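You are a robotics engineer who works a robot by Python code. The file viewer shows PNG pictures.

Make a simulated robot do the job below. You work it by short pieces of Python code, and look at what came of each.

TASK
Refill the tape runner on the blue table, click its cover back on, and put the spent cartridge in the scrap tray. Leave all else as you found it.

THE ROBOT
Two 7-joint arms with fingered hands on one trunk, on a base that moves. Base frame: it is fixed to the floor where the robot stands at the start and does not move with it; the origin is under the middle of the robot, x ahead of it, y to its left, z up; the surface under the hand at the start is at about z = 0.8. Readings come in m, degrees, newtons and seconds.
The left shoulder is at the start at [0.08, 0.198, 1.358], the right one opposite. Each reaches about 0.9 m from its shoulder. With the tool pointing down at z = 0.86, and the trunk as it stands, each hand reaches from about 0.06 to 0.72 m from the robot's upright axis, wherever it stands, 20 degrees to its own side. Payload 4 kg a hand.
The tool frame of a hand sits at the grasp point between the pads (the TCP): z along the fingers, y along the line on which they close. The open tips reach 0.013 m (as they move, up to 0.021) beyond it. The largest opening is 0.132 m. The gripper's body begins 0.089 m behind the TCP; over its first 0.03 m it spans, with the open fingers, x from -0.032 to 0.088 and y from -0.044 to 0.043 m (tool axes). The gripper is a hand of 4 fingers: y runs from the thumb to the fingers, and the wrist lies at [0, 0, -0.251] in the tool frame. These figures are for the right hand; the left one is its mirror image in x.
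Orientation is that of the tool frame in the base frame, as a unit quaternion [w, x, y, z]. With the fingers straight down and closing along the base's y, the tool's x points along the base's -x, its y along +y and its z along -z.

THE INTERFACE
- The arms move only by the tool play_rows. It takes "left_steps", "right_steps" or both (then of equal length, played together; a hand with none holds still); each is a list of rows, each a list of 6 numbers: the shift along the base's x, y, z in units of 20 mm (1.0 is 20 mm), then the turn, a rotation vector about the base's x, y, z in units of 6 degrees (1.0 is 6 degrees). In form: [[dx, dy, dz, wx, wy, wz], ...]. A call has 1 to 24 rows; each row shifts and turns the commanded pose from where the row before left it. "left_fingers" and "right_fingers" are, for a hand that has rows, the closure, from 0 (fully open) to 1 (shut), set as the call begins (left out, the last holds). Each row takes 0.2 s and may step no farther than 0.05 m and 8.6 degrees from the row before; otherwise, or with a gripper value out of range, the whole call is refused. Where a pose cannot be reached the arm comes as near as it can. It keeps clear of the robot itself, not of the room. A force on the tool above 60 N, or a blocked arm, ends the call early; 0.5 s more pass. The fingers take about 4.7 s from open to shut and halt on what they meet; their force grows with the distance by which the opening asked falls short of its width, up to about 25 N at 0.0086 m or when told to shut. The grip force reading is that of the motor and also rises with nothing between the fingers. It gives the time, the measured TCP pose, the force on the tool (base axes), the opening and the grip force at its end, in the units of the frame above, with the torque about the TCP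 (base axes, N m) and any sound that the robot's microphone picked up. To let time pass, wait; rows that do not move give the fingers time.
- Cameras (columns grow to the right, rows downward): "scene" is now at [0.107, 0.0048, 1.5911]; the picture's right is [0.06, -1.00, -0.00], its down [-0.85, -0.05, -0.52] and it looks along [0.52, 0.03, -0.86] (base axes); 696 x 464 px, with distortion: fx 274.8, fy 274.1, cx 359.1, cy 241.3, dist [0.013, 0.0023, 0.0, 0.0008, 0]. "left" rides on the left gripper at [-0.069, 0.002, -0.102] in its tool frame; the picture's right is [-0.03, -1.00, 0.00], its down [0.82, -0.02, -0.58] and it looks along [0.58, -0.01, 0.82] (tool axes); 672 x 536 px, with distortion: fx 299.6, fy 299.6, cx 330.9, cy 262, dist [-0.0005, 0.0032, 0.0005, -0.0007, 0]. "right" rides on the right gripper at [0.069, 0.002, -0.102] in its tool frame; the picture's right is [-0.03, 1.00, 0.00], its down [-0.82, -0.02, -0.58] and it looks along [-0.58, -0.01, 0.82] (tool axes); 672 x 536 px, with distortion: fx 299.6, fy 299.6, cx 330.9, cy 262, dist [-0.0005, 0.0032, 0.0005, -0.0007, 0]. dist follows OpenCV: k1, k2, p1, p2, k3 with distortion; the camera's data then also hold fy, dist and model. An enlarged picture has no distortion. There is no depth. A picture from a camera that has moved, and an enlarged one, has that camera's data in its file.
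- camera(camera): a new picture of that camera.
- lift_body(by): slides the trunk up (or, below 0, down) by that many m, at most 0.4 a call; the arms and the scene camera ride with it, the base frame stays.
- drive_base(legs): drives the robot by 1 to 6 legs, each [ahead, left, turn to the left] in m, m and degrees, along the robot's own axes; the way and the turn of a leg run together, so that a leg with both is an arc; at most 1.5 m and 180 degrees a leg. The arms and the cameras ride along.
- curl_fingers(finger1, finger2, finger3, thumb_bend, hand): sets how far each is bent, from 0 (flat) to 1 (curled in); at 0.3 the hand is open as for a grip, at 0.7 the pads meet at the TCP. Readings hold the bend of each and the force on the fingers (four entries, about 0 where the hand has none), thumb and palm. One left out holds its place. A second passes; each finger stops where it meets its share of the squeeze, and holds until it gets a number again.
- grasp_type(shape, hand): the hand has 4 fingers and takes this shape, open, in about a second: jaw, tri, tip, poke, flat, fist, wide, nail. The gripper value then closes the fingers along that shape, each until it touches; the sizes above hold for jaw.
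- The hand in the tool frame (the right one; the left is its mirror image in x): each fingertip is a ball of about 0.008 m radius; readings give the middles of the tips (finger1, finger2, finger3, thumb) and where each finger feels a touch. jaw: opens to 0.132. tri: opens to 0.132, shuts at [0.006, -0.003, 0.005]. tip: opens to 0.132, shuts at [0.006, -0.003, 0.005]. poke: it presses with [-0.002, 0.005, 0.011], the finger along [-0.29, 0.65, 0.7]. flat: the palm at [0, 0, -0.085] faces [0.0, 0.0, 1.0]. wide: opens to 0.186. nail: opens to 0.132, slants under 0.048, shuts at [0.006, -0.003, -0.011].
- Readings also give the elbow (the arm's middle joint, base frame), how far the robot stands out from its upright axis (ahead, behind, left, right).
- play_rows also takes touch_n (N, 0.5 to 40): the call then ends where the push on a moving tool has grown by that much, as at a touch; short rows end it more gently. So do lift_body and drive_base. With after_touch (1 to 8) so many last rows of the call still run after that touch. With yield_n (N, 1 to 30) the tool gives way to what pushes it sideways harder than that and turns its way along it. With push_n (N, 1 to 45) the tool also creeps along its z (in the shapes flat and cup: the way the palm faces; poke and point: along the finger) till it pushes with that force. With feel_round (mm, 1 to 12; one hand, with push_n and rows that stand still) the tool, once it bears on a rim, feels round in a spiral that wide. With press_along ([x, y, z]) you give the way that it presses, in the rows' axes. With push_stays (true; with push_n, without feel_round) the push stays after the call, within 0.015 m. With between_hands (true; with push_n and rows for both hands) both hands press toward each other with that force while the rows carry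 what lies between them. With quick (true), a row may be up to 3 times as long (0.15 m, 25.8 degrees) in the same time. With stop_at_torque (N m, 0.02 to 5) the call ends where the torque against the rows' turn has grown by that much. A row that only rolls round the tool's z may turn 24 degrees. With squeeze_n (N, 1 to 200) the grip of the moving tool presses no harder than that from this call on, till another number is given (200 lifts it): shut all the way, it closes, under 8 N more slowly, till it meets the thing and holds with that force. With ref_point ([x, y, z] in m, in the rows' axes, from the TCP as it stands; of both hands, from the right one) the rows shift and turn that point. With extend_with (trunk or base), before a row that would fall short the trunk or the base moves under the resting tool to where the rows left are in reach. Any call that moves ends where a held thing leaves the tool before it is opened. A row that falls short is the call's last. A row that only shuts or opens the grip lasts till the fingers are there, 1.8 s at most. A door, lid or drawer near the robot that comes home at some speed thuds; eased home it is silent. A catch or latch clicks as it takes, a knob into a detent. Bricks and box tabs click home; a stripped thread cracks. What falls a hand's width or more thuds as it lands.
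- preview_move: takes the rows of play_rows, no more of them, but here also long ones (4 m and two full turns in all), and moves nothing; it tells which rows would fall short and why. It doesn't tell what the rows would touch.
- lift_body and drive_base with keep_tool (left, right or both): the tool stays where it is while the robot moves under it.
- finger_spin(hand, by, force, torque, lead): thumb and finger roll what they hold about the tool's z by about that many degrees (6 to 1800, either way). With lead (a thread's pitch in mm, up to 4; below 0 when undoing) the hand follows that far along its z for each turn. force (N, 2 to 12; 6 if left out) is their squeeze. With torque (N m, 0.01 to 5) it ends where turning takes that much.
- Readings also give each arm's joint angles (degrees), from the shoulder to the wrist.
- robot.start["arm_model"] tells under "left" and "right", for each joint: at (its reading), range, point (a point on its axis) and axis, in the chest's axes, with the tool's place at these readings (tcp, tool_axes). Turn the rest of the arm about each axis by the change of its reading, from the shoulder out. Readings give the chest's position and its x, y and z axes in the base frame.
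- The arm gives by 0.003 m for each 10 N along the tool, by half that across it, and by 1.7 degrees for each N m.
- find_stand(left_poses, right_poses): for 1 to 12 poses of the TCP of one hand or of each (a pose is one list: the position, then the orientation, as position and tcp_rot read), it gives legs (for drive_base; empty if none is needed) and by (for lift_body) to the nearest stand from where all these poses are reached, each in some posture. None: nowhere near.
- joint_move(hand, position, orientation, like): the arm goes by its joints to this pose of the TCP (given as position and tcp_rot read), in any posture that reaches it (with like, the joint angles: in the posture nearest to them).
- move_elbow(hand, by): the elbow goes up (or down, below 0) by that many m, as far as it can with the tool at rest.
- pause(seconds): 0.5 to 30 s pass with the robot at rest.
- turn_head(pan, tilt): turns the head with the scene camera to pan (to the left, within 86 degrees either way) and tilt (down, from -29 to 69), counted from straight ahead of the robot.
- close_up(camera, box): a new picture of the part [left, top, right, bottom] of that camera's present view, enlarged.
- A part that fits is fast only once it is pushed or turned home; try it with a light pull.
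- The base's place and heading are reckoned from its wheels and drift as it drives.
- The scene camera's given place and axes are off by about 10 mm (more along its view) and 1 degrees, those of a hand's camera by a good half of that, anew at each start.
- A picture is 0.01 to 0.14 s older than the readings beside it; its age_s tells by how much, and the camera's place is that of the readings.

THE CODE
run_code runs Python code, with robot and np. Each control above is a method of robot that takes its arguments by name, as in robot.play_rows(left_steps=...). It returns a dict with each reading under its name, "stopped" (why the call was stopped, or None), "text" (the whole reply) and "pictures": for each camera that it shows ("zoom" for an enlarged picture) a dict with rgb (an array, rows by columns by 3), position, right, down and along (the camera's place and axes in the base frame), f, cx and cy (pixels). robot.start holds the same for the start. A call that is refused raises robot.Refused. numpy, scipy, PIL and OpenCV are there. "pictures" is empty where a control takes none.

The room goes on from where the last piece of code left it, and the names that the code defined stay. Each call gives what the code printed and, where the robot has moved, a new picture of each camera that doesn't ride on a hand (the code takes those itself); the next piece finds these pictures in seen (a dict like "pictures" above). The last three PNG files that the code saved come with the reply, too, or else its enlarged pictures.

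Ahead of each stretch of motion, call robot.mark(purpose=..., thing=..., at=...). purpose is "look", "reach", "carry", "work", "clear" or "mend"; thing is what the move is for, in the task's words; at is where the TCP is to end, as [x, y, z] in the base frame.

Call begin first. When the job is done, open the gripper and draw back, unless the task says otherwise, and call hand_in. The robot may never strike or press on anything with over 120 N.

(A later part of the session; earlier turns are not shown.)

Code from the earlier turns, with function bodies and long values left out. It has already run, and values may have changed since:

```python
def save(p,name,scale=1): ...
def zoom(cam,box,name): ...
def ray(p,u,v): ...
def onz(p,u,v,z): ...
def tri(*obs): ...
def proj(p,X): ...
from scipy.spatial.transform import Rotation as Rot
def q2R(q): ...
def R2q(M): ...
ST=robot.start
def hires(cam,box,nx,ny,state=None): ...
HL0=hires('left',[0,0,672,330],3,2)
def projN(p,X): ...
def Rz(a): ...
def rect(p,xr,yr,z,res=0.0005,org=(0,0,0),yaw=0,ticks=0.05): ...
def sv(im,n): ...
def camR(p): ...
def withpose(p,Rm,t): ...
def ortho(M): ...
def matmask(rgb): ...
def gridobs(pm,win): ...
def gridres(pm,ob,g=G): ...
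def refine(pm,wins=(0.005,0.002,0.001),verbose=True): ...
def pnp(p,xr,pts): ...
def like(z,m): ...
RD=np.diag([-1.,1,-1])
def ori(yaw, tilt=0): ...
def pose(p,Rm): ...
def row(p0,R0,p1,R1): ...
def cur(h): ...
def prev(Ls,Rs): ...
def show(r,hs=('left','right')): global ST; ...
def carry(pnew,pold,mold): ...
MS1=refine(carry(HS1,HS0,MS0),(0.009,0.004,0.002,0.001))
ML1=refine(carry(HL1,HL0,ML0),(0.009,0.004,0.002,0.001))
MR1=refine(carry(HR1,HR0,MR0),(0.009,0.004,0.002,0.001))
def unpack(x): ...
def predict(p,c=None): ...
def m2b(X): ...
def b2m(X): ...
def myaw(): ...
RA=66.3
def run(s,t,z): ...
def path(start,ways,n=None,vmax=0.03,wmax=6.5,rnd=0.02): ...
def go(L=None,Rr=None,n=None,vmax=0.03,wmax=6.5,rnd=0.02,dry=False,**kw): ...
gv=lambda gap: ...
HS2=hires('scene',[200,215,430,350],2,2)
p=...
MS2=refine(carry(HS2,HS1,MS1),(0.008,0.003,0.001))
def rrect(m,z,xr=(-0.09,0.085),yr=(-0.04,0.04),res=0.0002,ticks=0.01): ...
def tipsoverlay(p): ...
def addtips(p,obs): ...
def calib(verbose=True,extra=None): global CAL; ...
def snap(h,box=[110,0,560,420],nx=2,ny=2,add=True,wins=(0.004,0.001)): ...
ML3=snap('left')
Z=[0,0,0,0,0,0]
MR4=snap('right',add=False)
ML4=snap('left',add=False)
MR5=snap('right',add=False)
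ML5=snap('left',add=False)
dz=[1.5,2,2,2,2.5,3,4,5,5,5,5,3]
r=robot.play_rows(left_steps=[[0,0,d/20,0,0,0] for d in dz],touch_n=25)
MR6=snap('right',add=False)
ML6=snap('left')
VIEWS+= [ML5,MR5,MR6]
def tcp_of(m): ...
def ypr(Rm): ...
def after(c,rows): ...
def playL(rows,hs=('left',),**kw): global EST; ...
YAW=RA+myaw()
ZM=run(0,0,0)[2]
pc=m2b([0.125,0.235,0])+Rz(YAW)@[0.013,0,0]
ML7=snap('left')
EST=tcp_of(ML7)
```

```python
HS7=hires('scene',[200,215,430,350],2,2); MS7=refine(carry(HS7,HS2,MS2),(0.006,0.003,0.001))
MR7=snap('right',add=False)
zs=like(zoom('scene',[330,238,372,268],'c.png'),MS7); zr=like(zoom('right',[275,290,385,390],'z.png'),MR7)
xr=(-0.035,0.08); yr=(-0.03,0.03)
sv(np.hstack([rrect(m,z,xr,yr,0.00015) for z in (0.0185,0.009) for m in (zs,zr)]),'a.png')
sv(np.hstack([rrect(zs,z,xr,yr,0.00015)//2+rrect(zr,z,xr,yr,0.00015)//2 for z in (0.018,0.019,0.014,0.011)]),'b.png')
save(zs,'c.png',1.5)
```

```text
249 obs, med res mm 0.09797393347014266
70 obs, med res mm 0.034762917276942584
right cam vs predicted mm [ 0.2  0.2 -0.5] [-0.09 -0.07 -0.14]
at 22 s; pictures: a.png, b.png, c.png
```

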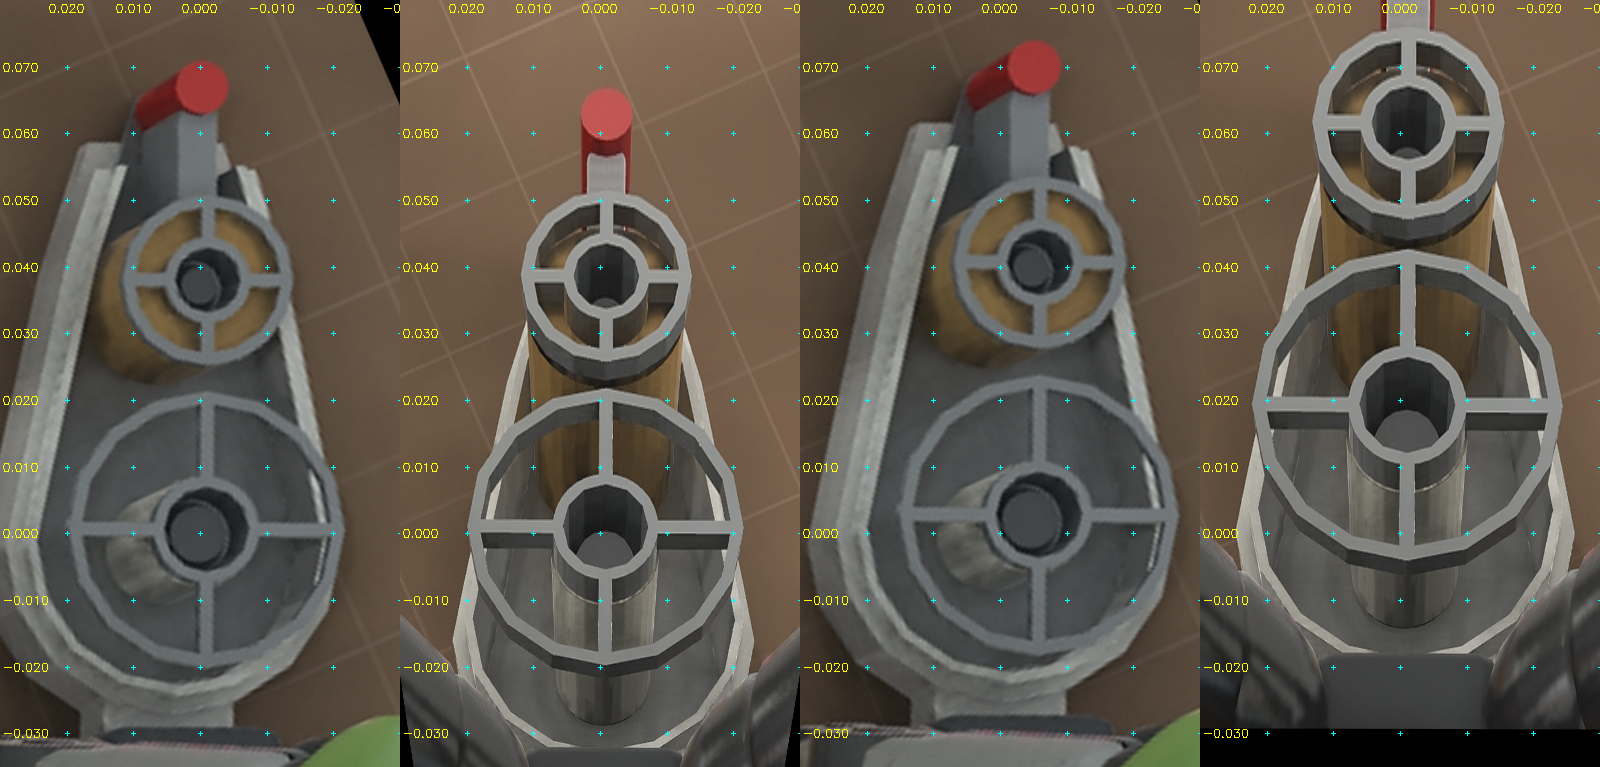

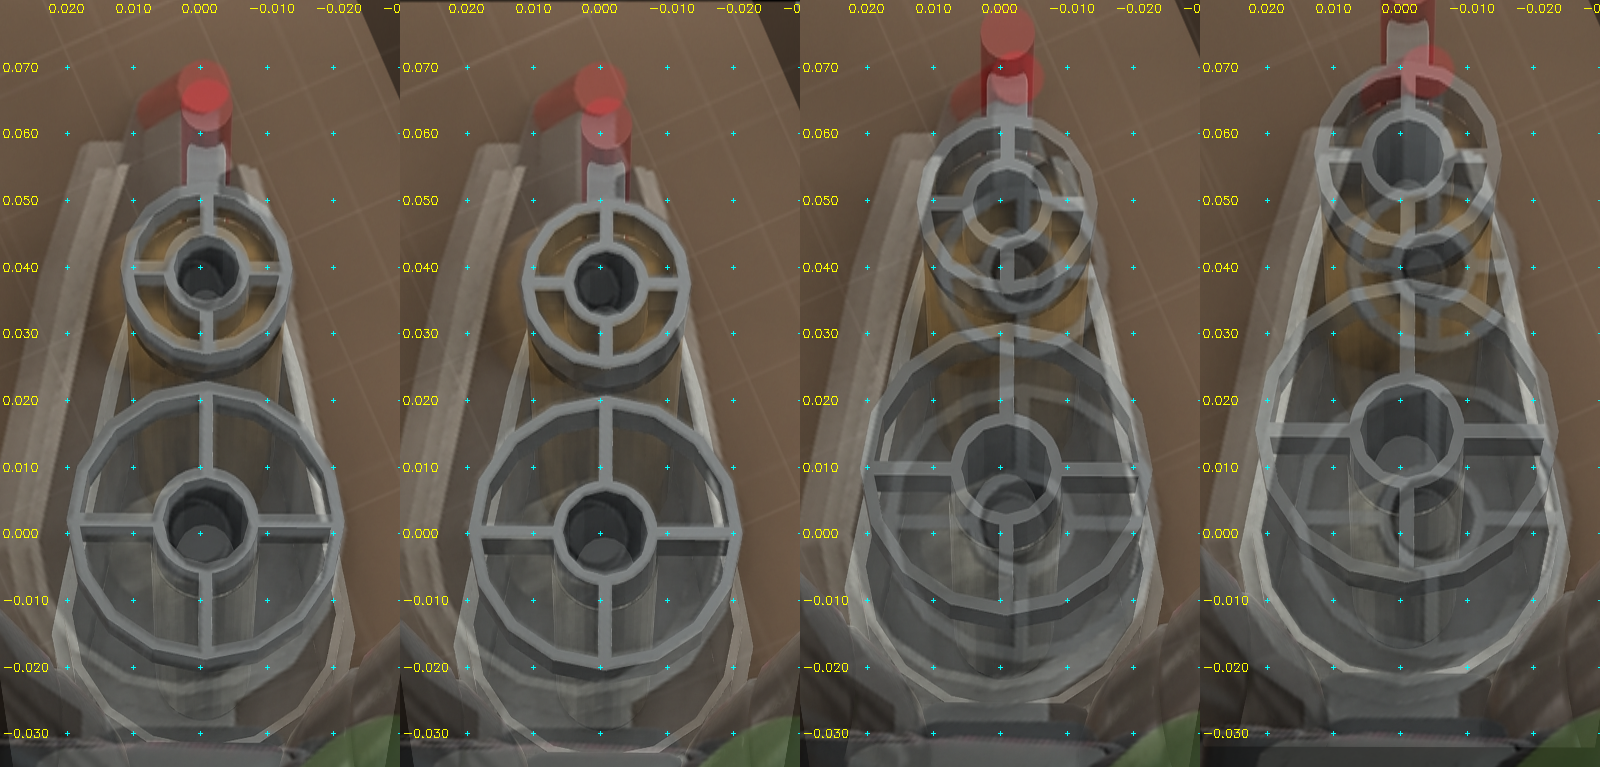

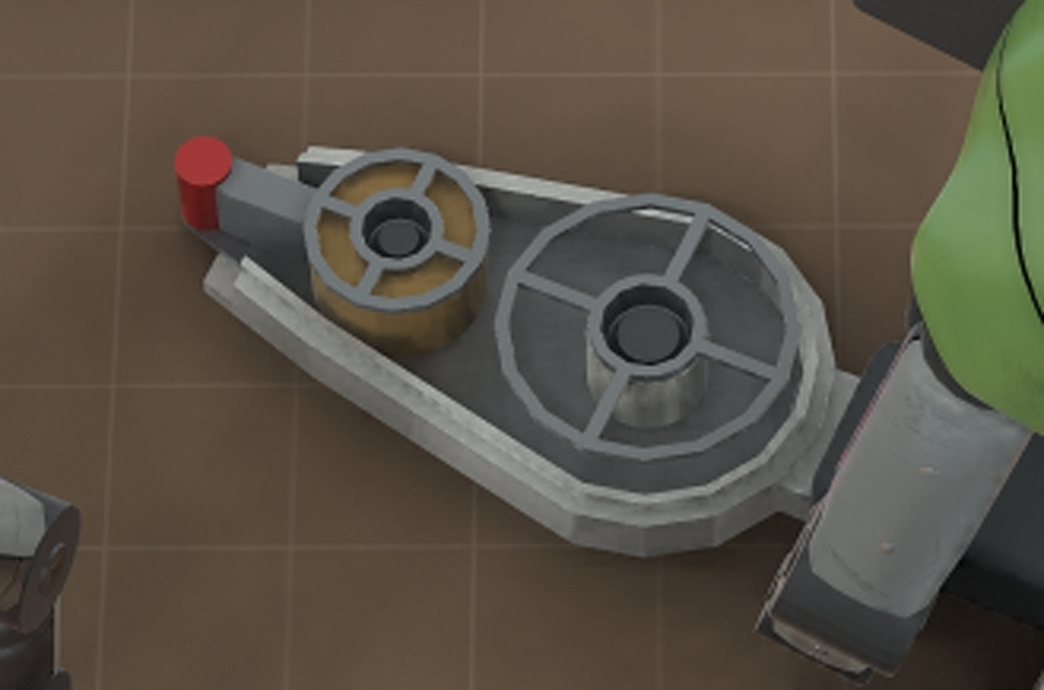

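```python
COVER_DOWN=EST
robot.mark(purpose='clear',thing='cover',at=(EST[0]+[0,0,0.035]).tolist())
playL([Z],left_fingers=gv(0.064))
pg=run(0.0193,-0.0009,0.025)
robot.mark(purpose='reach',thing='spent cartridge',at=pg.tolist())
playL(path(EST,[(EST[0]+[0,0,0.04],ori(YAW)),(pg+[0,0,0.032],ori(YAW)),(pg+[0,0,0.004],ori(YAW))],vmax=0.022,rnd=0.015))
ML8=snap('left'); EST=tcp_of(ML8); print(EST[0]-pg,ypr(EST[1]),EST[0][2]-ZM)
save(ML8,'a.png',0.7)
zz=zoom('right',[220,250,440,430],'b.png')
sv(np.hstack([rrect(ML8,z,xr,(-0.045,0.045),0.00015) for z in (0.0188,0.009)]),'c.png')
```

```text
t 24.1 stopped None
left [0.543  0.1505 0.8261] ypr [71.4  0.   0.2] F [-0.8, -0.6, 1.7] T [0.06, 0.05, 0.05] gap 0.0672 gf 0.1 ff [1.5, 0.0, 0.0, 0.0, 0.0, 0.1] bend [0.49, 0.5, 0.46, 0.5]
  tips [[-18.0, 41.6, 6.1], [18.0, 40.4, 5.3], [18.1, -48.2, 5.2], [-19.1, -38.5, 4.8]]
{'left_mean force': [-0.25, -0.04, 1.66], 'left_touch': [[-0.0201, 0.0435, 0.0139], None, None, None], 'right_mean force': [-0.19, -0.28, 7.77], 'right_still pressing with': 8, 'right_touch': [[0.0189, 0.0153, 0.006], [-0.0178, 0.0134, 0.006], [-0.0177, -0.0135, 0.0052], [0.0177, -0.0133, 0.0046]], "left joints allow a turn about the tool's z of": [120.0, -230.0]}
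t 26.9 stopped None
left [0.6568 0.053  0.8389] ypr [71.  -0.2 -0.1] F [0.3, 0.1, -0.6] T [-0.03, 0.0, 0.0] gap 0.0638 gf 0.0 ff [0.1, 0.0, 0.0, 0.1, 0.0, 0.1] bend [0.51, 0.51, 0.51, 0.5]
  tips [[-18.2, 39.4, 5.7], [17.2, 39.6, 5.1], [18.0, -40.1, 5.7], [-18.3, -39.9, 4.9]]
{'right_still pressing with': 8, 'right_touch': [[0.0193, 0.015, 0.0061], [-0.0179, 0.0145, 0.0054], [-0.0182, -0.0141, 0.005], [0.0179, -0.0143, 0.005]], "left joints allow a turn about the tool's z of": [130.0, -220.0]}
29 obs, med res mm 0.016860791949228904
left cam vs predicted mm [-0.1  1.3  0.6] [ 0.01  0.02 -0.09]
[ 0.0011 -0.0004  0.0027] [70.95 -0.19 -0.11] 0.027748687580216425
at 27 s; pictures: scene, a.png, b.png, c.png
```

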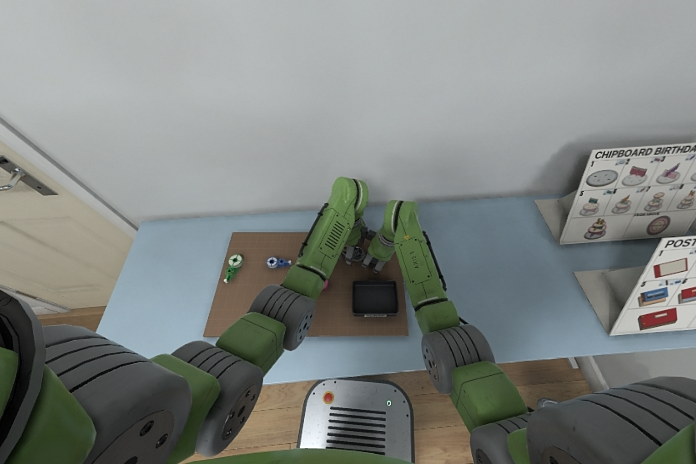

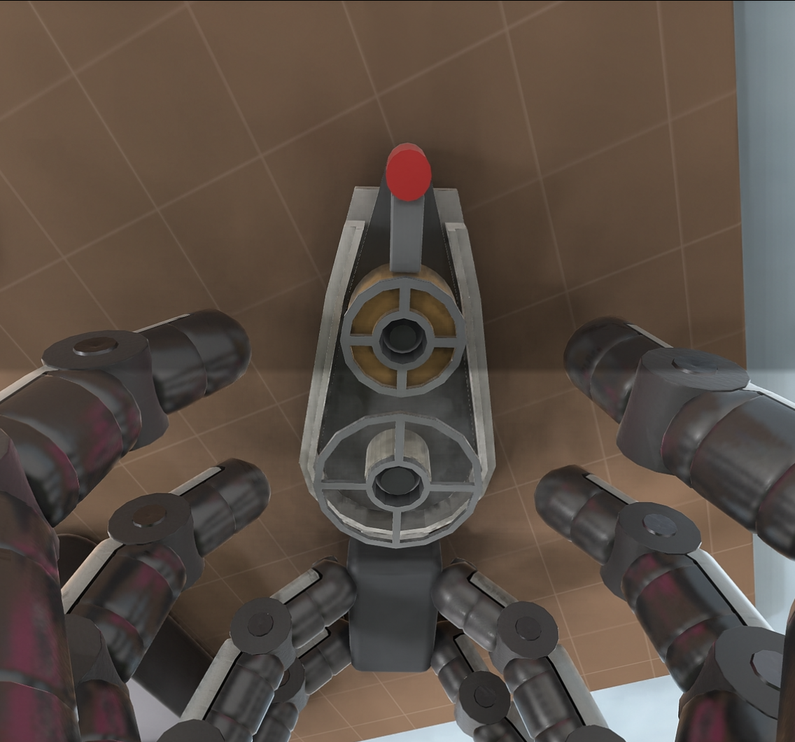

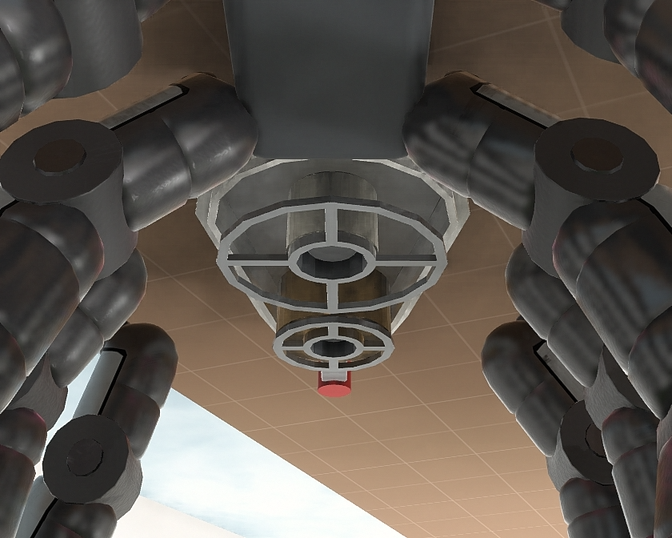

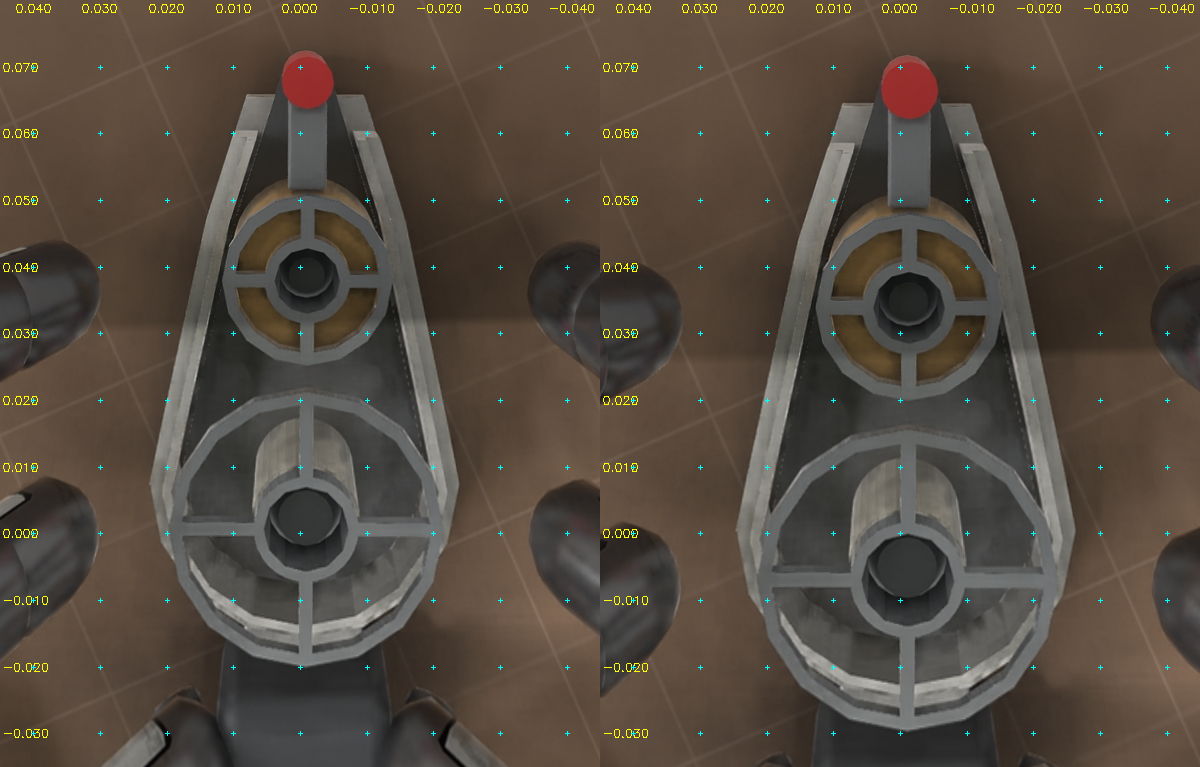

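```python
pg=run(0.0193,-0.0009,0.0238)
playL(path(EST,[(pg,ori(YAW))],n=2))
playL([Z],left_fingers=1.0,squeeze_n=8,hs=('left','right'))
ML9=snap('left'); EST=tcp_of(ML9); print(EST[0]-pg,ypr(EST[1]),EST[0][2]-ZM)
save(ML9,'a.png',0.7)
zz=zoom('right',[220,250,440,430],'b.png')
```

```text
t 27.6 stopped None
left [0.6562 0.0555 0.8357] ypr [71.  -0.  -0.2] F [-1.3, 0.1, 0.0] T [-0.03, 0.01, -0.02] gap 0.0638 gf 0.1 ff [0.1, 0.0, 0.0, 0.0, 0.0, 0.1] bend [0.51, 0.51, 0.51, 0.5]
  tips [[-18.2, 39.4, 5.7], [17.2, 39.6, 5.1], [18.0, -40.1, 5.7], [-18.3, -39.9, 4.9]]
{'right_still pressing with': 8, 'right_touch': [[0.019, 0.015, 0.0057], [-0.0186, 0.0134, 0.0049], [-0.0183, -0.0139, 0.0046], [0.019, -0.0137, 0.0051]], "left joints allow a turn about the tool's z of": [130.0, -210.0]}
t 30.0 stopped None
left [0.656  0.0554 0.8357] ypr [71.  -0.1 -0.2] F [-0.7, -0.2, -0.2] T [-0.04, -0.03, -0.02] gap 0.0293 gf 7.8 ff [7.3, 6.6, 6.4, 0.0, 7.3, 0.1] bend [0.64, 0.59, 0.59, 0.63]
  tips [[-18.0, 17.9, 4.9], [17.9, 27.5, 4.8], [17.0, -26.9, 5.1], [-18.8, -19.8, 4.0]]
right [ 0.6298 -0.0184  0.8305] ypr [ 71.2 -12.9  -0.1] F [0.2, -0.2, 7.8] T [-0.06, 0.12, 0.01] gap 0.0244 gf 21.7 ff [27.6, 22.5, 21.6, 0.0, 22.5, 0.1] bend [0.64, 0.64, 0.64, 0.63]
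  tips [[17.8, 19.4, 4.6], [-18.4, 19.5, 5.3], [-17.8, -18.9, 4.8], [17.7, -18.3, 4.3]]
{'left_mean force': [-0.02, 0.12, 0.03], 'left_touch': [[-0.0185, 0.0129, 0.0044], [0.0191, 0.0207, 0.0054], [0.0194, -0.0202, 0.0044], [-0.0193, -0.0124, 0.0046]], 'right_mean force': [-0.28, -0.11, 7.79], 'right_still pressing with': 8, 'right_touch': [[0.0191, 0.0163, 0.0052], [-0.0181, 0.0137, 0.0052], [-0.0174, -0.0146, 0.0054], [0.0175, -0.0133, 0.0035]], "left joints allow a turn about the tool's z of": [130.0, -210.0]}
22 obs, med res mm 0.016785380544726003
left cam vs predicted mm [-0.6 -0.5  0.1] [ 0.07  0.05 -0.1 ]
[-0.0001  0.0003  0.0002] [70.93 -0.16 -0.15] 0.024014302831438683
at 30 s; pictures: scene, a.png, b.png
```

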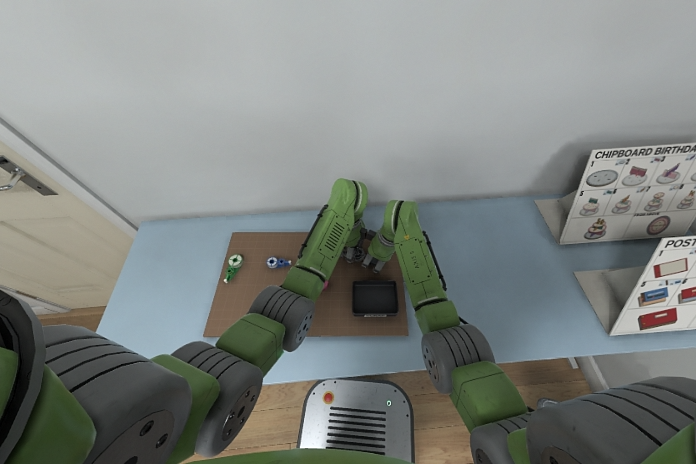

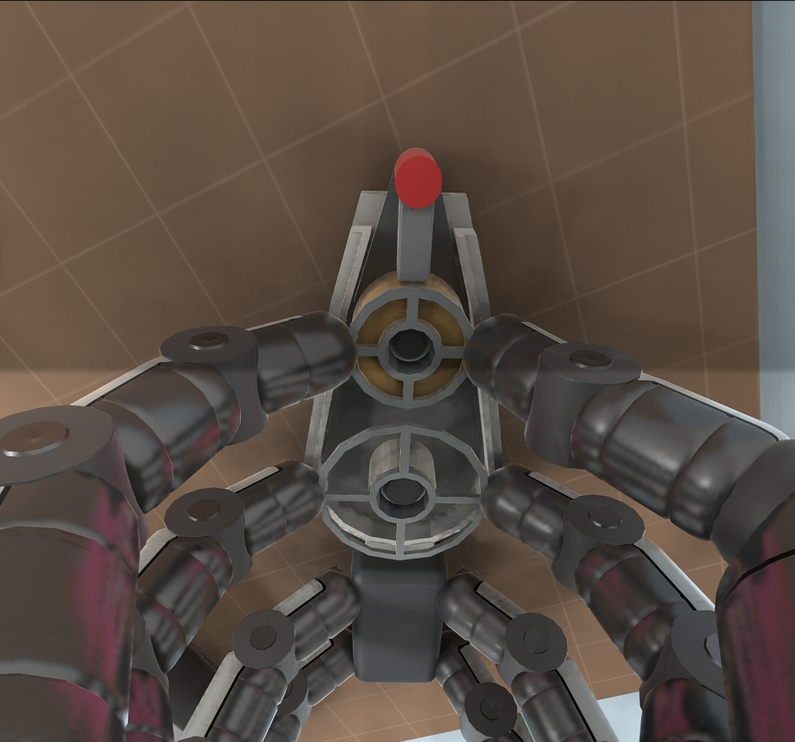

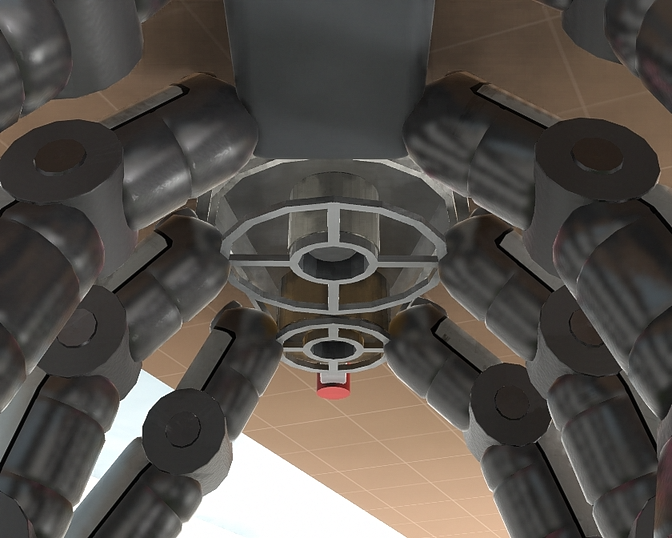

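```python
SEAT=EST
robot.mark(purpose='carry',thing='spent cartridge: lift it off the spindles',at=(EST[0]+[0,0,0.035]).tolist())
playL([[0,0,d/20,0,0,0] for d in [2,3,4,5,5,5,5,5]],touch_n=15,hs=('left','right'))
ML10=snap('left'); EST=tcp_of(ML10); print(EST[0]-pg,ypr(EST[1]),EST[0][2]-ZM)
save(ML10,'a.png',0.7)
zz=zoom('right',[220,250,440,430],'b.png')
sv(np.hstack([rect(m,(0.01,0.15),(0,0.15),0.025,0.0003,ticks=0.02) for m in (MS1,MR1,ML1)]),'c.png')
for tl in (0,4,8,12):
    pt=m2b([0.078,0.072,0.022+0.052*np.sin(np.radians(tl))]); Rt=ori(myaw()+85,-tl)
    rows=path(EST,[(EST[0]+[-0.03,0.005,0.02],ori(YAW+4,-tl/3)),(pt+[0,0,0.05],Rt),(pt,Rt)],vmax=0.025)
    print(tl,robot.preview_move(left_steps=rows)['text'].split('\n')[0])
```

```text
t 32.0 stopped None
left [0.6549 0.0555 0.8706] ypr [71.3 -0.1  0.1] F [0.2, -0.3, -0.1] T [0.05, -0.02, 0.01] gap 0.0293 gf 8.1 ff [6.8, 6.5, 6.3, 0.0, 7.0, 0.0] bend [0.64, 0.59, 0.59, 0.63]
  tips [[-18.0, 17.9, 4.9], [17.9, 27.5, 4.8], [17.0, -26.9, 5.1], [-18.8, -19.8, 4.0]]
right [ 0.6298 -0.0184  0.8305] ypr [ 71.2 -12.9  -0.1] F [-0.9, -0.3, 7.5] T [-0.06, 0.14, 0.06] gap 0.0244 gf 22.3 ff [27.8, 22.4, 21.5, 0.0, 22.6, 0.0] bend [0.64, 0.64, 0.64, 0.63]
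  tips [[17.8, 19.4, 4.6], [-18.4, 19.5, 5.3], [-17.8, -18.9, 4.8], [17.7, -18.3, 4.3]]
{'left_touch': [[-0.019, 0.0128, 0.0044], [0.0193, 0.0208, 0.0051], [0.0191, -0.0208, 0.0046], [-0.0196, -0.0127, 0.0054]], 'right_still pressing with': 8, 'right_touch': [[0.0192, 0.0152, 0.0064], [-0.0173, 0.0146, 0.005], [-0.0176, -0.0134, 0.0052], [0.0179, -0.0144, 0.0036]], "left joints allow a turn about the tool's z of": [130.0, -220.0]}
36 obs, med res mm 0.024247844168125837
left cam vs predicted mm [ 0.3 -0.3 -0.5] [-0.12 -0.02 -0.09]
[-0.0001  0.0004  0.0347] [71.2   0.04  0.03] 0.05848314270135491
0 left hand would fall short: row 10, 11, 12 (row 10: the arm would meet the other arm; short by 0.012 m and 0.0 degrees; the last pose is in reach with the trunk moved by -0.05 m; with extend_with the robot looks for a place from which the rows are in reach)
4 every row is in reach
8 every row is in reach
12 every row is in reach
at 32 s; pictures: scene, a.png, b.png, c.png
```

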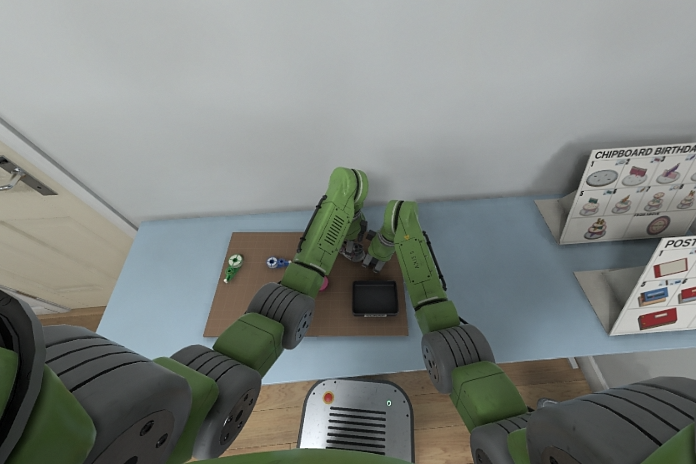

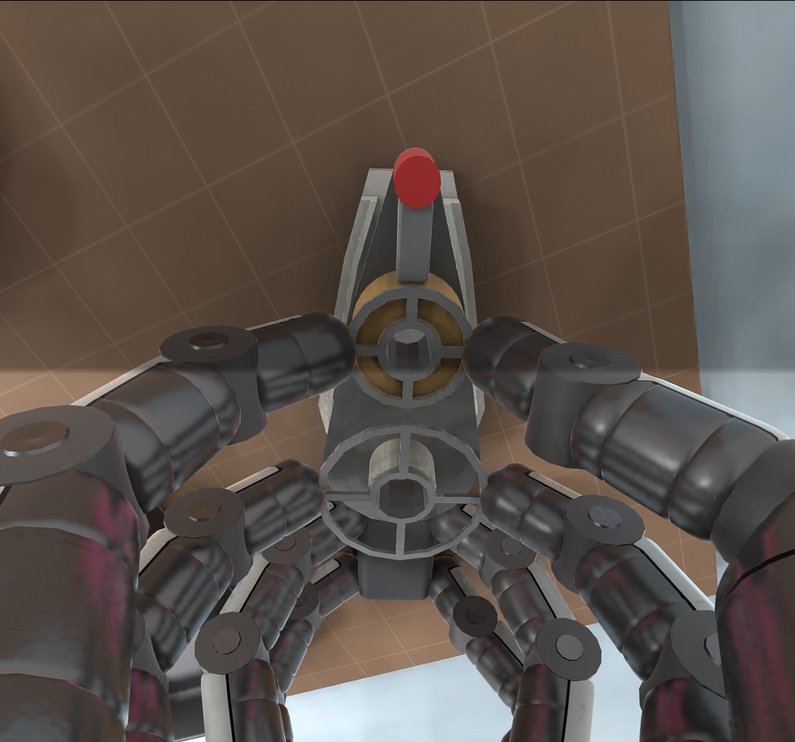

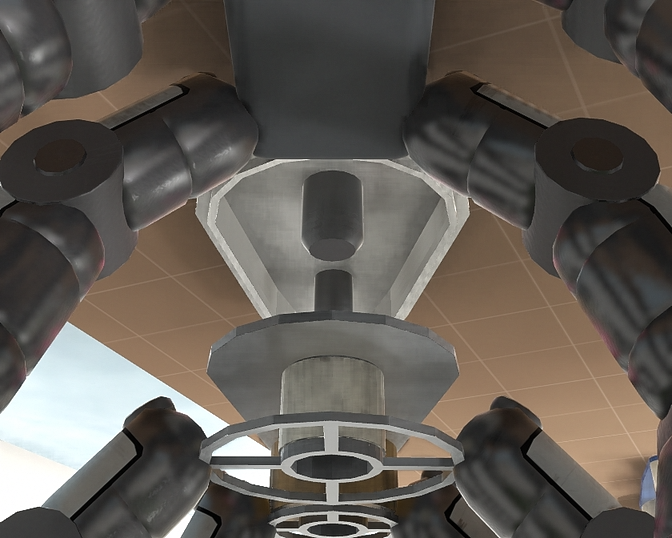

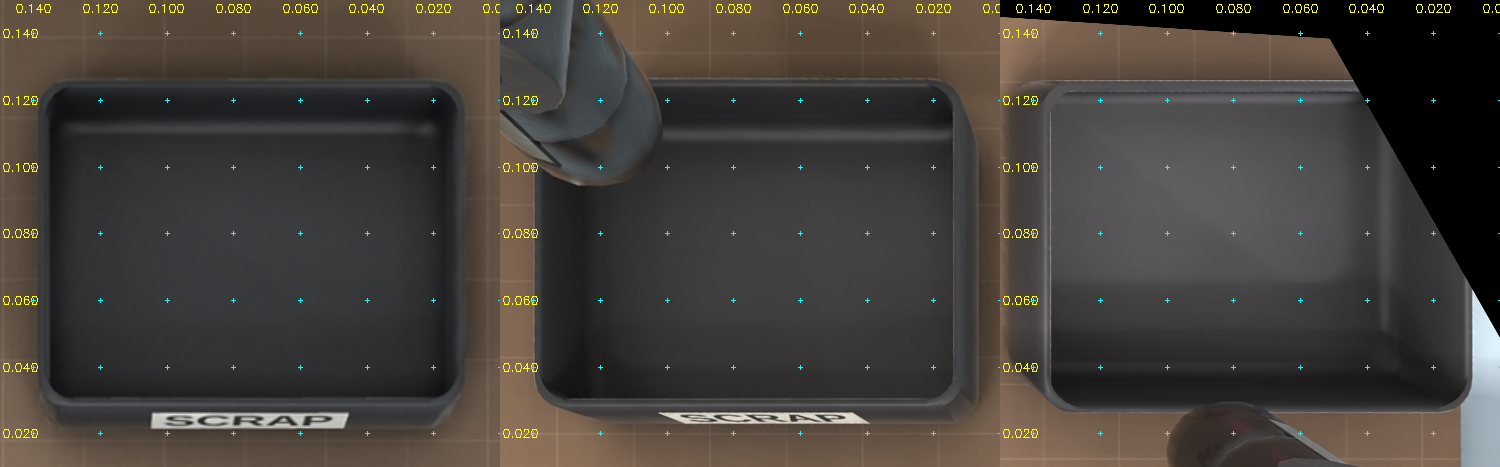

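```python
def ontoolx(m,u,v,x):
    Rh,th=CAL[m['cam']]; o,d=ray(withpose(m,Rh,th),u,v); return o+d*(x-o[0])/d[0]
print('L grip',[ontoolx(ML9,u/0.7,v/0.7,-0.0295) for u,v in [(208,340),(35,438),(592,358)]])
print('L open',[ontoolx(HL0,u/0.7,v/0.7,-0.0295) for u,v in [(197,414),(95,550)]])
print('R grip',[ontoolx(MR6,u/0.7,v/0.7,0.0295) for u,v in [(216,397),(577,382),(735,489)]])
def finger(ytip):
    # joints in (y,z), from the measured shapes at tip y = 19 mm and 74 mm
    a=np.array([ontoolx(ML9,u/0.7,v/0.7,-0.0295)[1:] for u,v in [(208,340),(35,438)]]); b=np.array([ontoolx(HL0,u/0.7,v/0.7,-0.0295)[1:] for u,v in [(197,414),(95,550)]])
    w=(ytip-0.018)/0.056; j=a*(1-w)+b*w; j[:,0]=abs(j[:,0])+0.008*4*w*(1-w)
    return np.array([[ytip,0.005],j[0],j[1],[0.035,-0.085]])
def spheres(hand,ycam,yother):
    sg=1 if hand=='right' else -1; S=[]
    for x,yt in ((sg*0.018,ycam),(-sg*0.018,yother)):
        F=finger(yt); rad=[0.009,0.013,0.015,0.013]
        for s in (1,-1):
            for i in range(3):
                for w in np.linspace(0,1,5):
                    q=F[i]*(1-w)+F[i+1]*w; S.append([x,s*q[0],q[1],rad[i]*(1-w)+rad[i+1]*w])
    for y in (-0.018,0.018):
        for x in (-0.008,0.008): S.append([x,y,-0.11,0.034])
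    for z in (-0.15,-0.18,-0.21,-0.25): S.append([0,0,z,0.046])
    for y in (-0.015,0.015): S.append([sg*0.07,y,-0.115,0.028])
    return np.array(S)
def place(S,p,Rm): return np.c_[S[:,:3]@Rm.T+p,S[:,3]]
SR=place(spheres('right',0.019,0.019),*tcp_of(MR7))
CART=np.array([[x,0,z,r_] for z in (0.008,0.02) for x,r_ in ((0.019,0.021),(0,0.018),(-0.019,0.014),(-0.035,0.009),(-0.049,0.005))])
def clear(S,p,Rm):
    A=place(S,p,Rm); return (np.linalg.norm(A[:,None,:3]-SR[None,:,:3],axis=2)-A[:,None,3]-SR[None,:,3]).min()
rim=np.array([[x,y,0.026] for x in np.linspace(0.031,0.123,30) for y in (0.014,0.135)]+[[x,y,0.026] for y in np.linspace(0.014,0.135,40) for x in (0.031,0.123)]); rim=m2b(rim)
SLo=spheres('left',0.032,0.032)
print('now',clear(spheres('left',0.019,0.027),*SEAT))
circ=np.array([[x+r_*np.cos(a),r_*np.sin(a),0.022] for x,r_ in ((0.019,0.021),(-0.049,0.005)) for a in np.linspace(0,6.28,16)])
res=[]
for yw in range(20,150,10):
  for tl in (0,5,10,15):
    for rl in (0,5,10,15):
      Rt=Rz(myaw())@Rot.from_euler('xy',[-tl,-rl],degrees=True).as_matrix()@ori(yw)
      c=circ@Rt.T@CAL['R']
      x=0.031+0.006-c[:,0].min()
      for y in np.linspace(0.014+0.007-c[:,1].min(),0.135-0.007-c[:,1].max(),4):
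        z=0.004-c[:,2].min()
        while True:
            p=m2b([x,y,z]); A=place(SLo,p,Rt)
            if (np.linalg.norm(A[:,None,:3]-rim[None],axis=2)-A[:,None,3]).min()>0.001: break
            z+=0.002
        res.append((clear(SLo,p,Rt),yw,tl,rl,x,y,z))
res=np.array(res)
for zmax in (0.03,0.036,0.042,0.05): 
    a=res[res[:,6]<zmax]; print(zmax); print(a[np.argsort(-a[:,0])[:5]])
```

```text
L grip [array([-0.0295,  0.0319, -0.0172]), array([-0.0295,  0.0429, -0.0455]), array([-0.0295, -0.0264, -0.0209])]
L open [array([-0.0295,  0.0647, -0.0226]), array([-0.0295,  0.055 , -0.051 ])]
R grip [array([ 0.0295, -0.0266, -0.02  ]), array([ 0.0295,  0.0333, -0.0151]), array([ 0.0295,  0.0446, -0.0444])]
now 0.018251773560736886
0.03
[[  0.0353 100.       0.      15.       0.0484   0.0604   0.0298]
 [  0.0343 100.       0.      15.       0.0484   0.0652   0.0298]
 [  0.0336 100.       0.      15.       0.0484   0.07     0.0298]
 [  0.0334 100.       0.      15.       0.0484   0.0748   0.0298]
 [  0.0301 100.       0.      10.       0.0506   0.0604   0.0287]]
0.036
[[  0.0353 100.       0.      15.       0.0484   0.0604   0.0298]
 [  0.035   90.       0.      15.       0.0515   0.0654   0.0306]
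 [  0.0344  90.       5.      15.       0.0519   0.0673   0.0307]
 [  0.0343 100.       0.      15.       0.0484   0.0652   0.0298]
 [  0.0342  90.       0.      15.       0.0515   0.0697   0.0306]]
0.042
[[  0.0353 100.       0.      15.       0.0484   0.0604   0.0298]
 [  0.0352 100.      15.      15.       0.0499   0.0823   0.0406]
 [  0.035   90.       0.      15.       0.0515   0.0654   0.0306]
 [  0.0348 100.      10.      15.       0.0494   0.0794   0.0408]
 [  0.0348 100.      10.      15.       0.0494   0.0636   0.0408]]
0.05
[[  0.037  110.      15.      15.       0.0494   0.0845   0.0422]
 [  0.0359  90.      10.      15.       0.0523   0.0691   0.0487]
 [  0.0356 100.       5.      15.       0.0488   0.0622   0.0428]
 [  0.0356  90.      10.      15.       0.0523   0.0739   0.0487]
 [  0.0356  90.      10.      15.       0.0523   0.0642   0.0487]]
at 32 s; pictures: none, as the robot has not moved
```

```python
SLg=np.vstack([spheres('left',0.019,0.027),CART])
def rimclear(S,p,Rm):
    A=place(S,p,Rm); return (np.linalg.norm(A[:,None,:3]-rim[None],axis=2)-A[:,None,3]).min()
for yw,tl,rl,x in ((90,5,0,0.077),(85,6,0,0.076),(80,6,0,0.076),(90,6,4,0.077),(90,8,0,0.076)):
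    Rt=Rz(myaw())@Rot.from_euler('xy',[-tl,-rl],degrees=True).as_matrix()@ori(yw)
    c=circ@Rt.T@CAL['R']; pt=m2b([x,0.070,0.004-c[:,2].min()])
    rows=path(EST,[(m2b([0.20,0.185,0.068]),ori(YAW+4,-3)),(m2b([0.10,0.165,0.07]),ori(YAW+15,-tl)),(pt+[0,0.003,0.04],Rt),(pt+[0,0,0.004],Rt)],vmax=0.025,rnd=0.015)
    cl=[clear(SLg,*after(EST,rows[:k])) for k in range(len(rows)+1)]; rc=[rimclear(spheres('left',0.019,0.027),*after(EST,rows[:k])) for k in range(len(rows)+1)]
    print(yw,tl,rl,b2m(pt),round(clear(SLo,pt,Rt),4),round(rimclear(SLo,pt,Rt),4),(np.array(cl)*1000).round(),min(rc).round(4),robot.preview_move(left_steps=rows)['text'].split('\n')[0])
print([b2m(after(EST,rows[:k])[0]).round(3).tolist() for k in range(len(rows)+1)])
```

```text
90 5 0 [0.077  0.07   0.0306] -0.0041 0.0015 [18. 19. 24. 33. 30. 26. 26. 27. 23. 14.  4. -1.  0.  0. -1.] 0.0096 every row is in reach
85 6 0 [0.076  0.07   0.0315] -0.0004 0.0019 [18. 19. 24. 33. 30. 26. 26. 27. 23. 14.  4.  0.  2.  3.  3.] 0.0082 every row is in reach
80 6 0 [0.076  0.07   0.0315] 0.0005 0.0009 [18. 19. 24. 33. 30. 26. 26. 27. 23. 13.  4.  1.  4.  6.  6.] 0.0071 every row is in reach
90 6 4 [0.077  0.07   0.0316] -0.0001 -0.0002 [18. 19. 24. 33. 30. 26. 26. 27. 24. 15.  6.  2.  3.  4.  3.] 0.0088 every row is in reach
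90 8 0 [0.076  0.07   0.0333] -0.0029 0.0018 [18. 19. 24. 33. 30. 26. 27. 28. 24. 15.  5.  1.  1.  2.  1.] 0.0111 every row is in reach
[[0.231, 0.144, 0.058], [0.226, 0.15, 0.059], [0.216, 0.164, 0.063], [0.201, 0.18, 0.067], [0.181, 0.181, 0.068], [0.158, 0.177, 0.069], [0.135, 0.172, 0.069], [0.112, 0.167, 0.07], [0.097, 0.154, 0.07], [0.091, 0.131, 0.071], [0.086, 0.109, 0.072], [0.08, 0.086, 0.072], [0.076, 0.073, 0.062], [0.076, 0.071, 0.045], [0.076, 0.07, 0.037]]
at 32 s; pictures: scene
```

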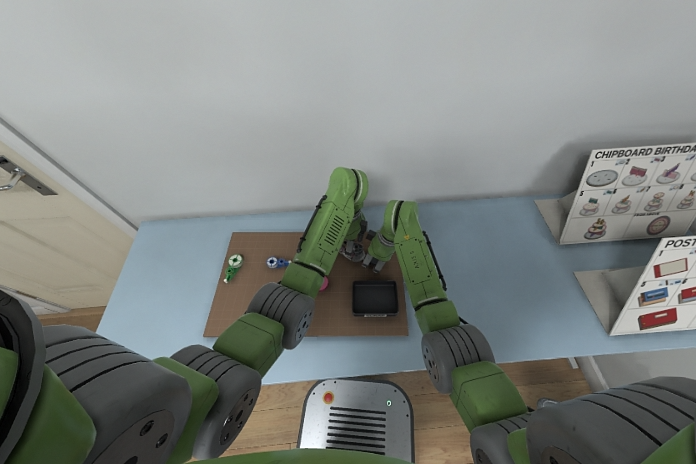

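```python
res=[]
SLo=spheres('left',0.032,0.032)
for yw in (60,70,80,90):
  for tl in (0,4,8):
    for rl in (4,8,12,16):
      Rt=Rz(myaw())@Rot.from_euler('xy',[-tl,-rl],degrees=True).as_matrix()@ori(yw)
      c=circ@Rt.T@CAL['R']
      for x in (0.066,0.070,0.074,0.078):
       if x+c[:,0].max()>0.117 or x+c[:,0].min()<0.037: continue
       for y in np.linspace(0.014+0.006-c[:,1].min(),0.135-0.006-c[:,1].max(),3):
        z=0.004-c[:,2].min()
        while rimclear(SLo,m2b([x,y,z]),Rt)<0.001: z+=0.001
        res.append((clear(SLo,m2b([x,y,z]),Rt),yw,tl,rl,x,y,z,z+c[:,2].min()))
res=np.array(res)
for zmax in (0.033,0.036,0.039,0.042): 
    a=res[res[:,6]<zmax]; print(zmax); print(a[np.argsort(-a[:,0])[:5]])
```

```text
0.033
[[ 0.0033 80.      8.      4.      0.078   0.0793  0.0326  0.004 ]
 [ 0.0033 80.      4.      4.      0.078   0.0774  0.0322  0.007 ]
 [ 0.0023 80.      8.      4.      0.078   0.0707  0.0326  0.004 ]
 [ 0.0018 90.      4.      4.      0.078   0.0614  0.0318  0.006 ]
 [ 0.0016 90.      0.      4.      0.078   0.06    0.0314  0.008 ]]
0.036
[[ 0.0078 80.      8.      4.      0.074   0.0793  0.0356  0.007 ]
 [ 0.0076 80.      4.      8.      0.078   0.0774  0.0357  0.011 ]
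 [ 0.0075 80.      8.      8.      0.078   0.0793  0.035   0.007 ]
 [ 0.006  80.      8.      4.      0.074   0.0707  0.0356  0.007 ]
 [ 0.0059 90.      0.      4.      0.074   0.06    0.0354  0.012 ]]
0.039
[[ 0.012  80.      8.      8.      0.074   0.0793  0.038   0.01  ]
 [ 0.0107 80.      8.     12.      0.078   0.0793  0.0374  0.01  ]
 [ 0.0103 90.      0.     16.      0.078   0.0676  0.0389  0.012 ]
 [ 0.01   80.      4.     12.      0.078   0.0774  0.0385  0.013 ]
 [ 0.0098 90.      0.     16.      0.078   0.06    0.0389  0.012 ]]
0.042
[[ 0.0149 80.      8.     12.      0.074   0.0793  0.0414  0.014 ]
 [ 0.0145 90.      0.     16.      0.074   0.06    0.0419  0.015 ]
 [ 0.0143 90.      0.     16.      0.074   0.0676  0.0419  0.015 ]
 [ 0.0139 80.      4.     12.      0.074   0.0774  0.0415  0.016 ]
 [ 0.0135 90.      4.      8.      0.07    0.0614  0.0419  0.016 ]]
at 32 s; pictures: none, as the robot has not moved
```

```python
Rt=Rz(myaw())@Rot.from_euler('xy',[-6,-6],degrees=True).as_matrix()@ori(80); pt=m2b([0.074,0.076,0.036])
rows=path(EST,[(m2b([0.20,0.172,0.064]),ori(YAW+2,-2)),(m2b([0.085,0.15,0.066]),Rt),(m2b([0.069,0.078,0.064]),Rt),(pt,Rt)],vmax=0.022,rnd=0.012)
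print((np.array([clear(SLg,*after(EST,rows[:k])) for k in range(len(rows)+1)])*1000).round(),(np.array([rimclear(np.vstack([spheres('left',0.019,0.027),np.c_[circ,np.zeros(len(circ))]]),*after(EST,rows[:k])) for k in range(len(rows)+1)])*1000).round())
robot.mark(purpose='carry',thing='spent cartridge to the scrap tray',at=pt.tolist())
playL(rows,hs=('left','right'))
ML11=hires('left',[110,0,560,420],2,2); save(ML11,'a.png',0.7); print(b2m(cur('left')[0]))
MR11=snap('right',add=False)
zr=like(zoom('right',[275,290,385,390],'b.png'),MR11)
zs=zoom('scene',[320,235,420,325],'c.png')
```

```text
[18. 18. 19. 22. 18. 15. 14. 13. 19. 28. 24. 19. 15. 15. 15. 12.] [69. 67. 61. 55. 39. 24. 19. 18. 18. 18. 19. 21. 13.  9.  8.  4.]
t 35.4 stopped None
left [ 0.5011 -0.0262  0.8471] ypr [84.4  4.8 -7. ] F [0.1, 0.3, -0.7] T [-0.01, 0.0, 0.01] gap 0.0293 gf 7.9 ff [6.8, 6.4, 6.3, 0.1, 6.9, 0.0] bend [0.64, 0.59, 0.59, 0.63]
  tips [[-18.0, 17.9, 4.9], [17.9, 27.5, 4.8], [17.0, -26.9, 5.1], [-18.8, -19.8, 4.0]]
right [ 0.6298 -0.0184  0.8305] ypr [ 71.2 -12.9  -0.1] F [0.1, 0.1, 7.7] T [-0.09, 0.15, 0.02] gap 0.0244 gf 21.7 ff [27.9, 22.4, 21.6, 0.1, 22.7, 0.0] bend [0.64, 0.64, 0.64, 0.63]
  tips [[17.8, 19.4, 4.6], [-18.4, 19.5, 5.3], [-17.8, -18.9, 4.8], [17.7, -18.3, 4.3]]
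{'left_touch': [[-0.0178, 0.0129, 0.0056], [0.0185, 0.0214, 0.0048], [0.019, -0.0214, 0.0055], [-0.0193, -0.0132, 0.0048]], 'right_still pressing with': 8, 'right_touch': [[0.0192, 0.0147, 0.0064], [-0.0178, 0.0135, 0.0042], [-0.0178, -0.0142, 0.0055], [0.0179, -0.0134, 0.0035]], "left joints allow a turn about the tool's z of": [170.0, -180.0]}
[0.0733 0.0769 0.0349]
73 obs, med res mm 0.031642280263421974
right cam vs predicted mm [ 0.6 -0.1 -0.7] [0.07 0.02 0.04]
at 35 s; pictures: scene, a.png, b.png, c.png
```

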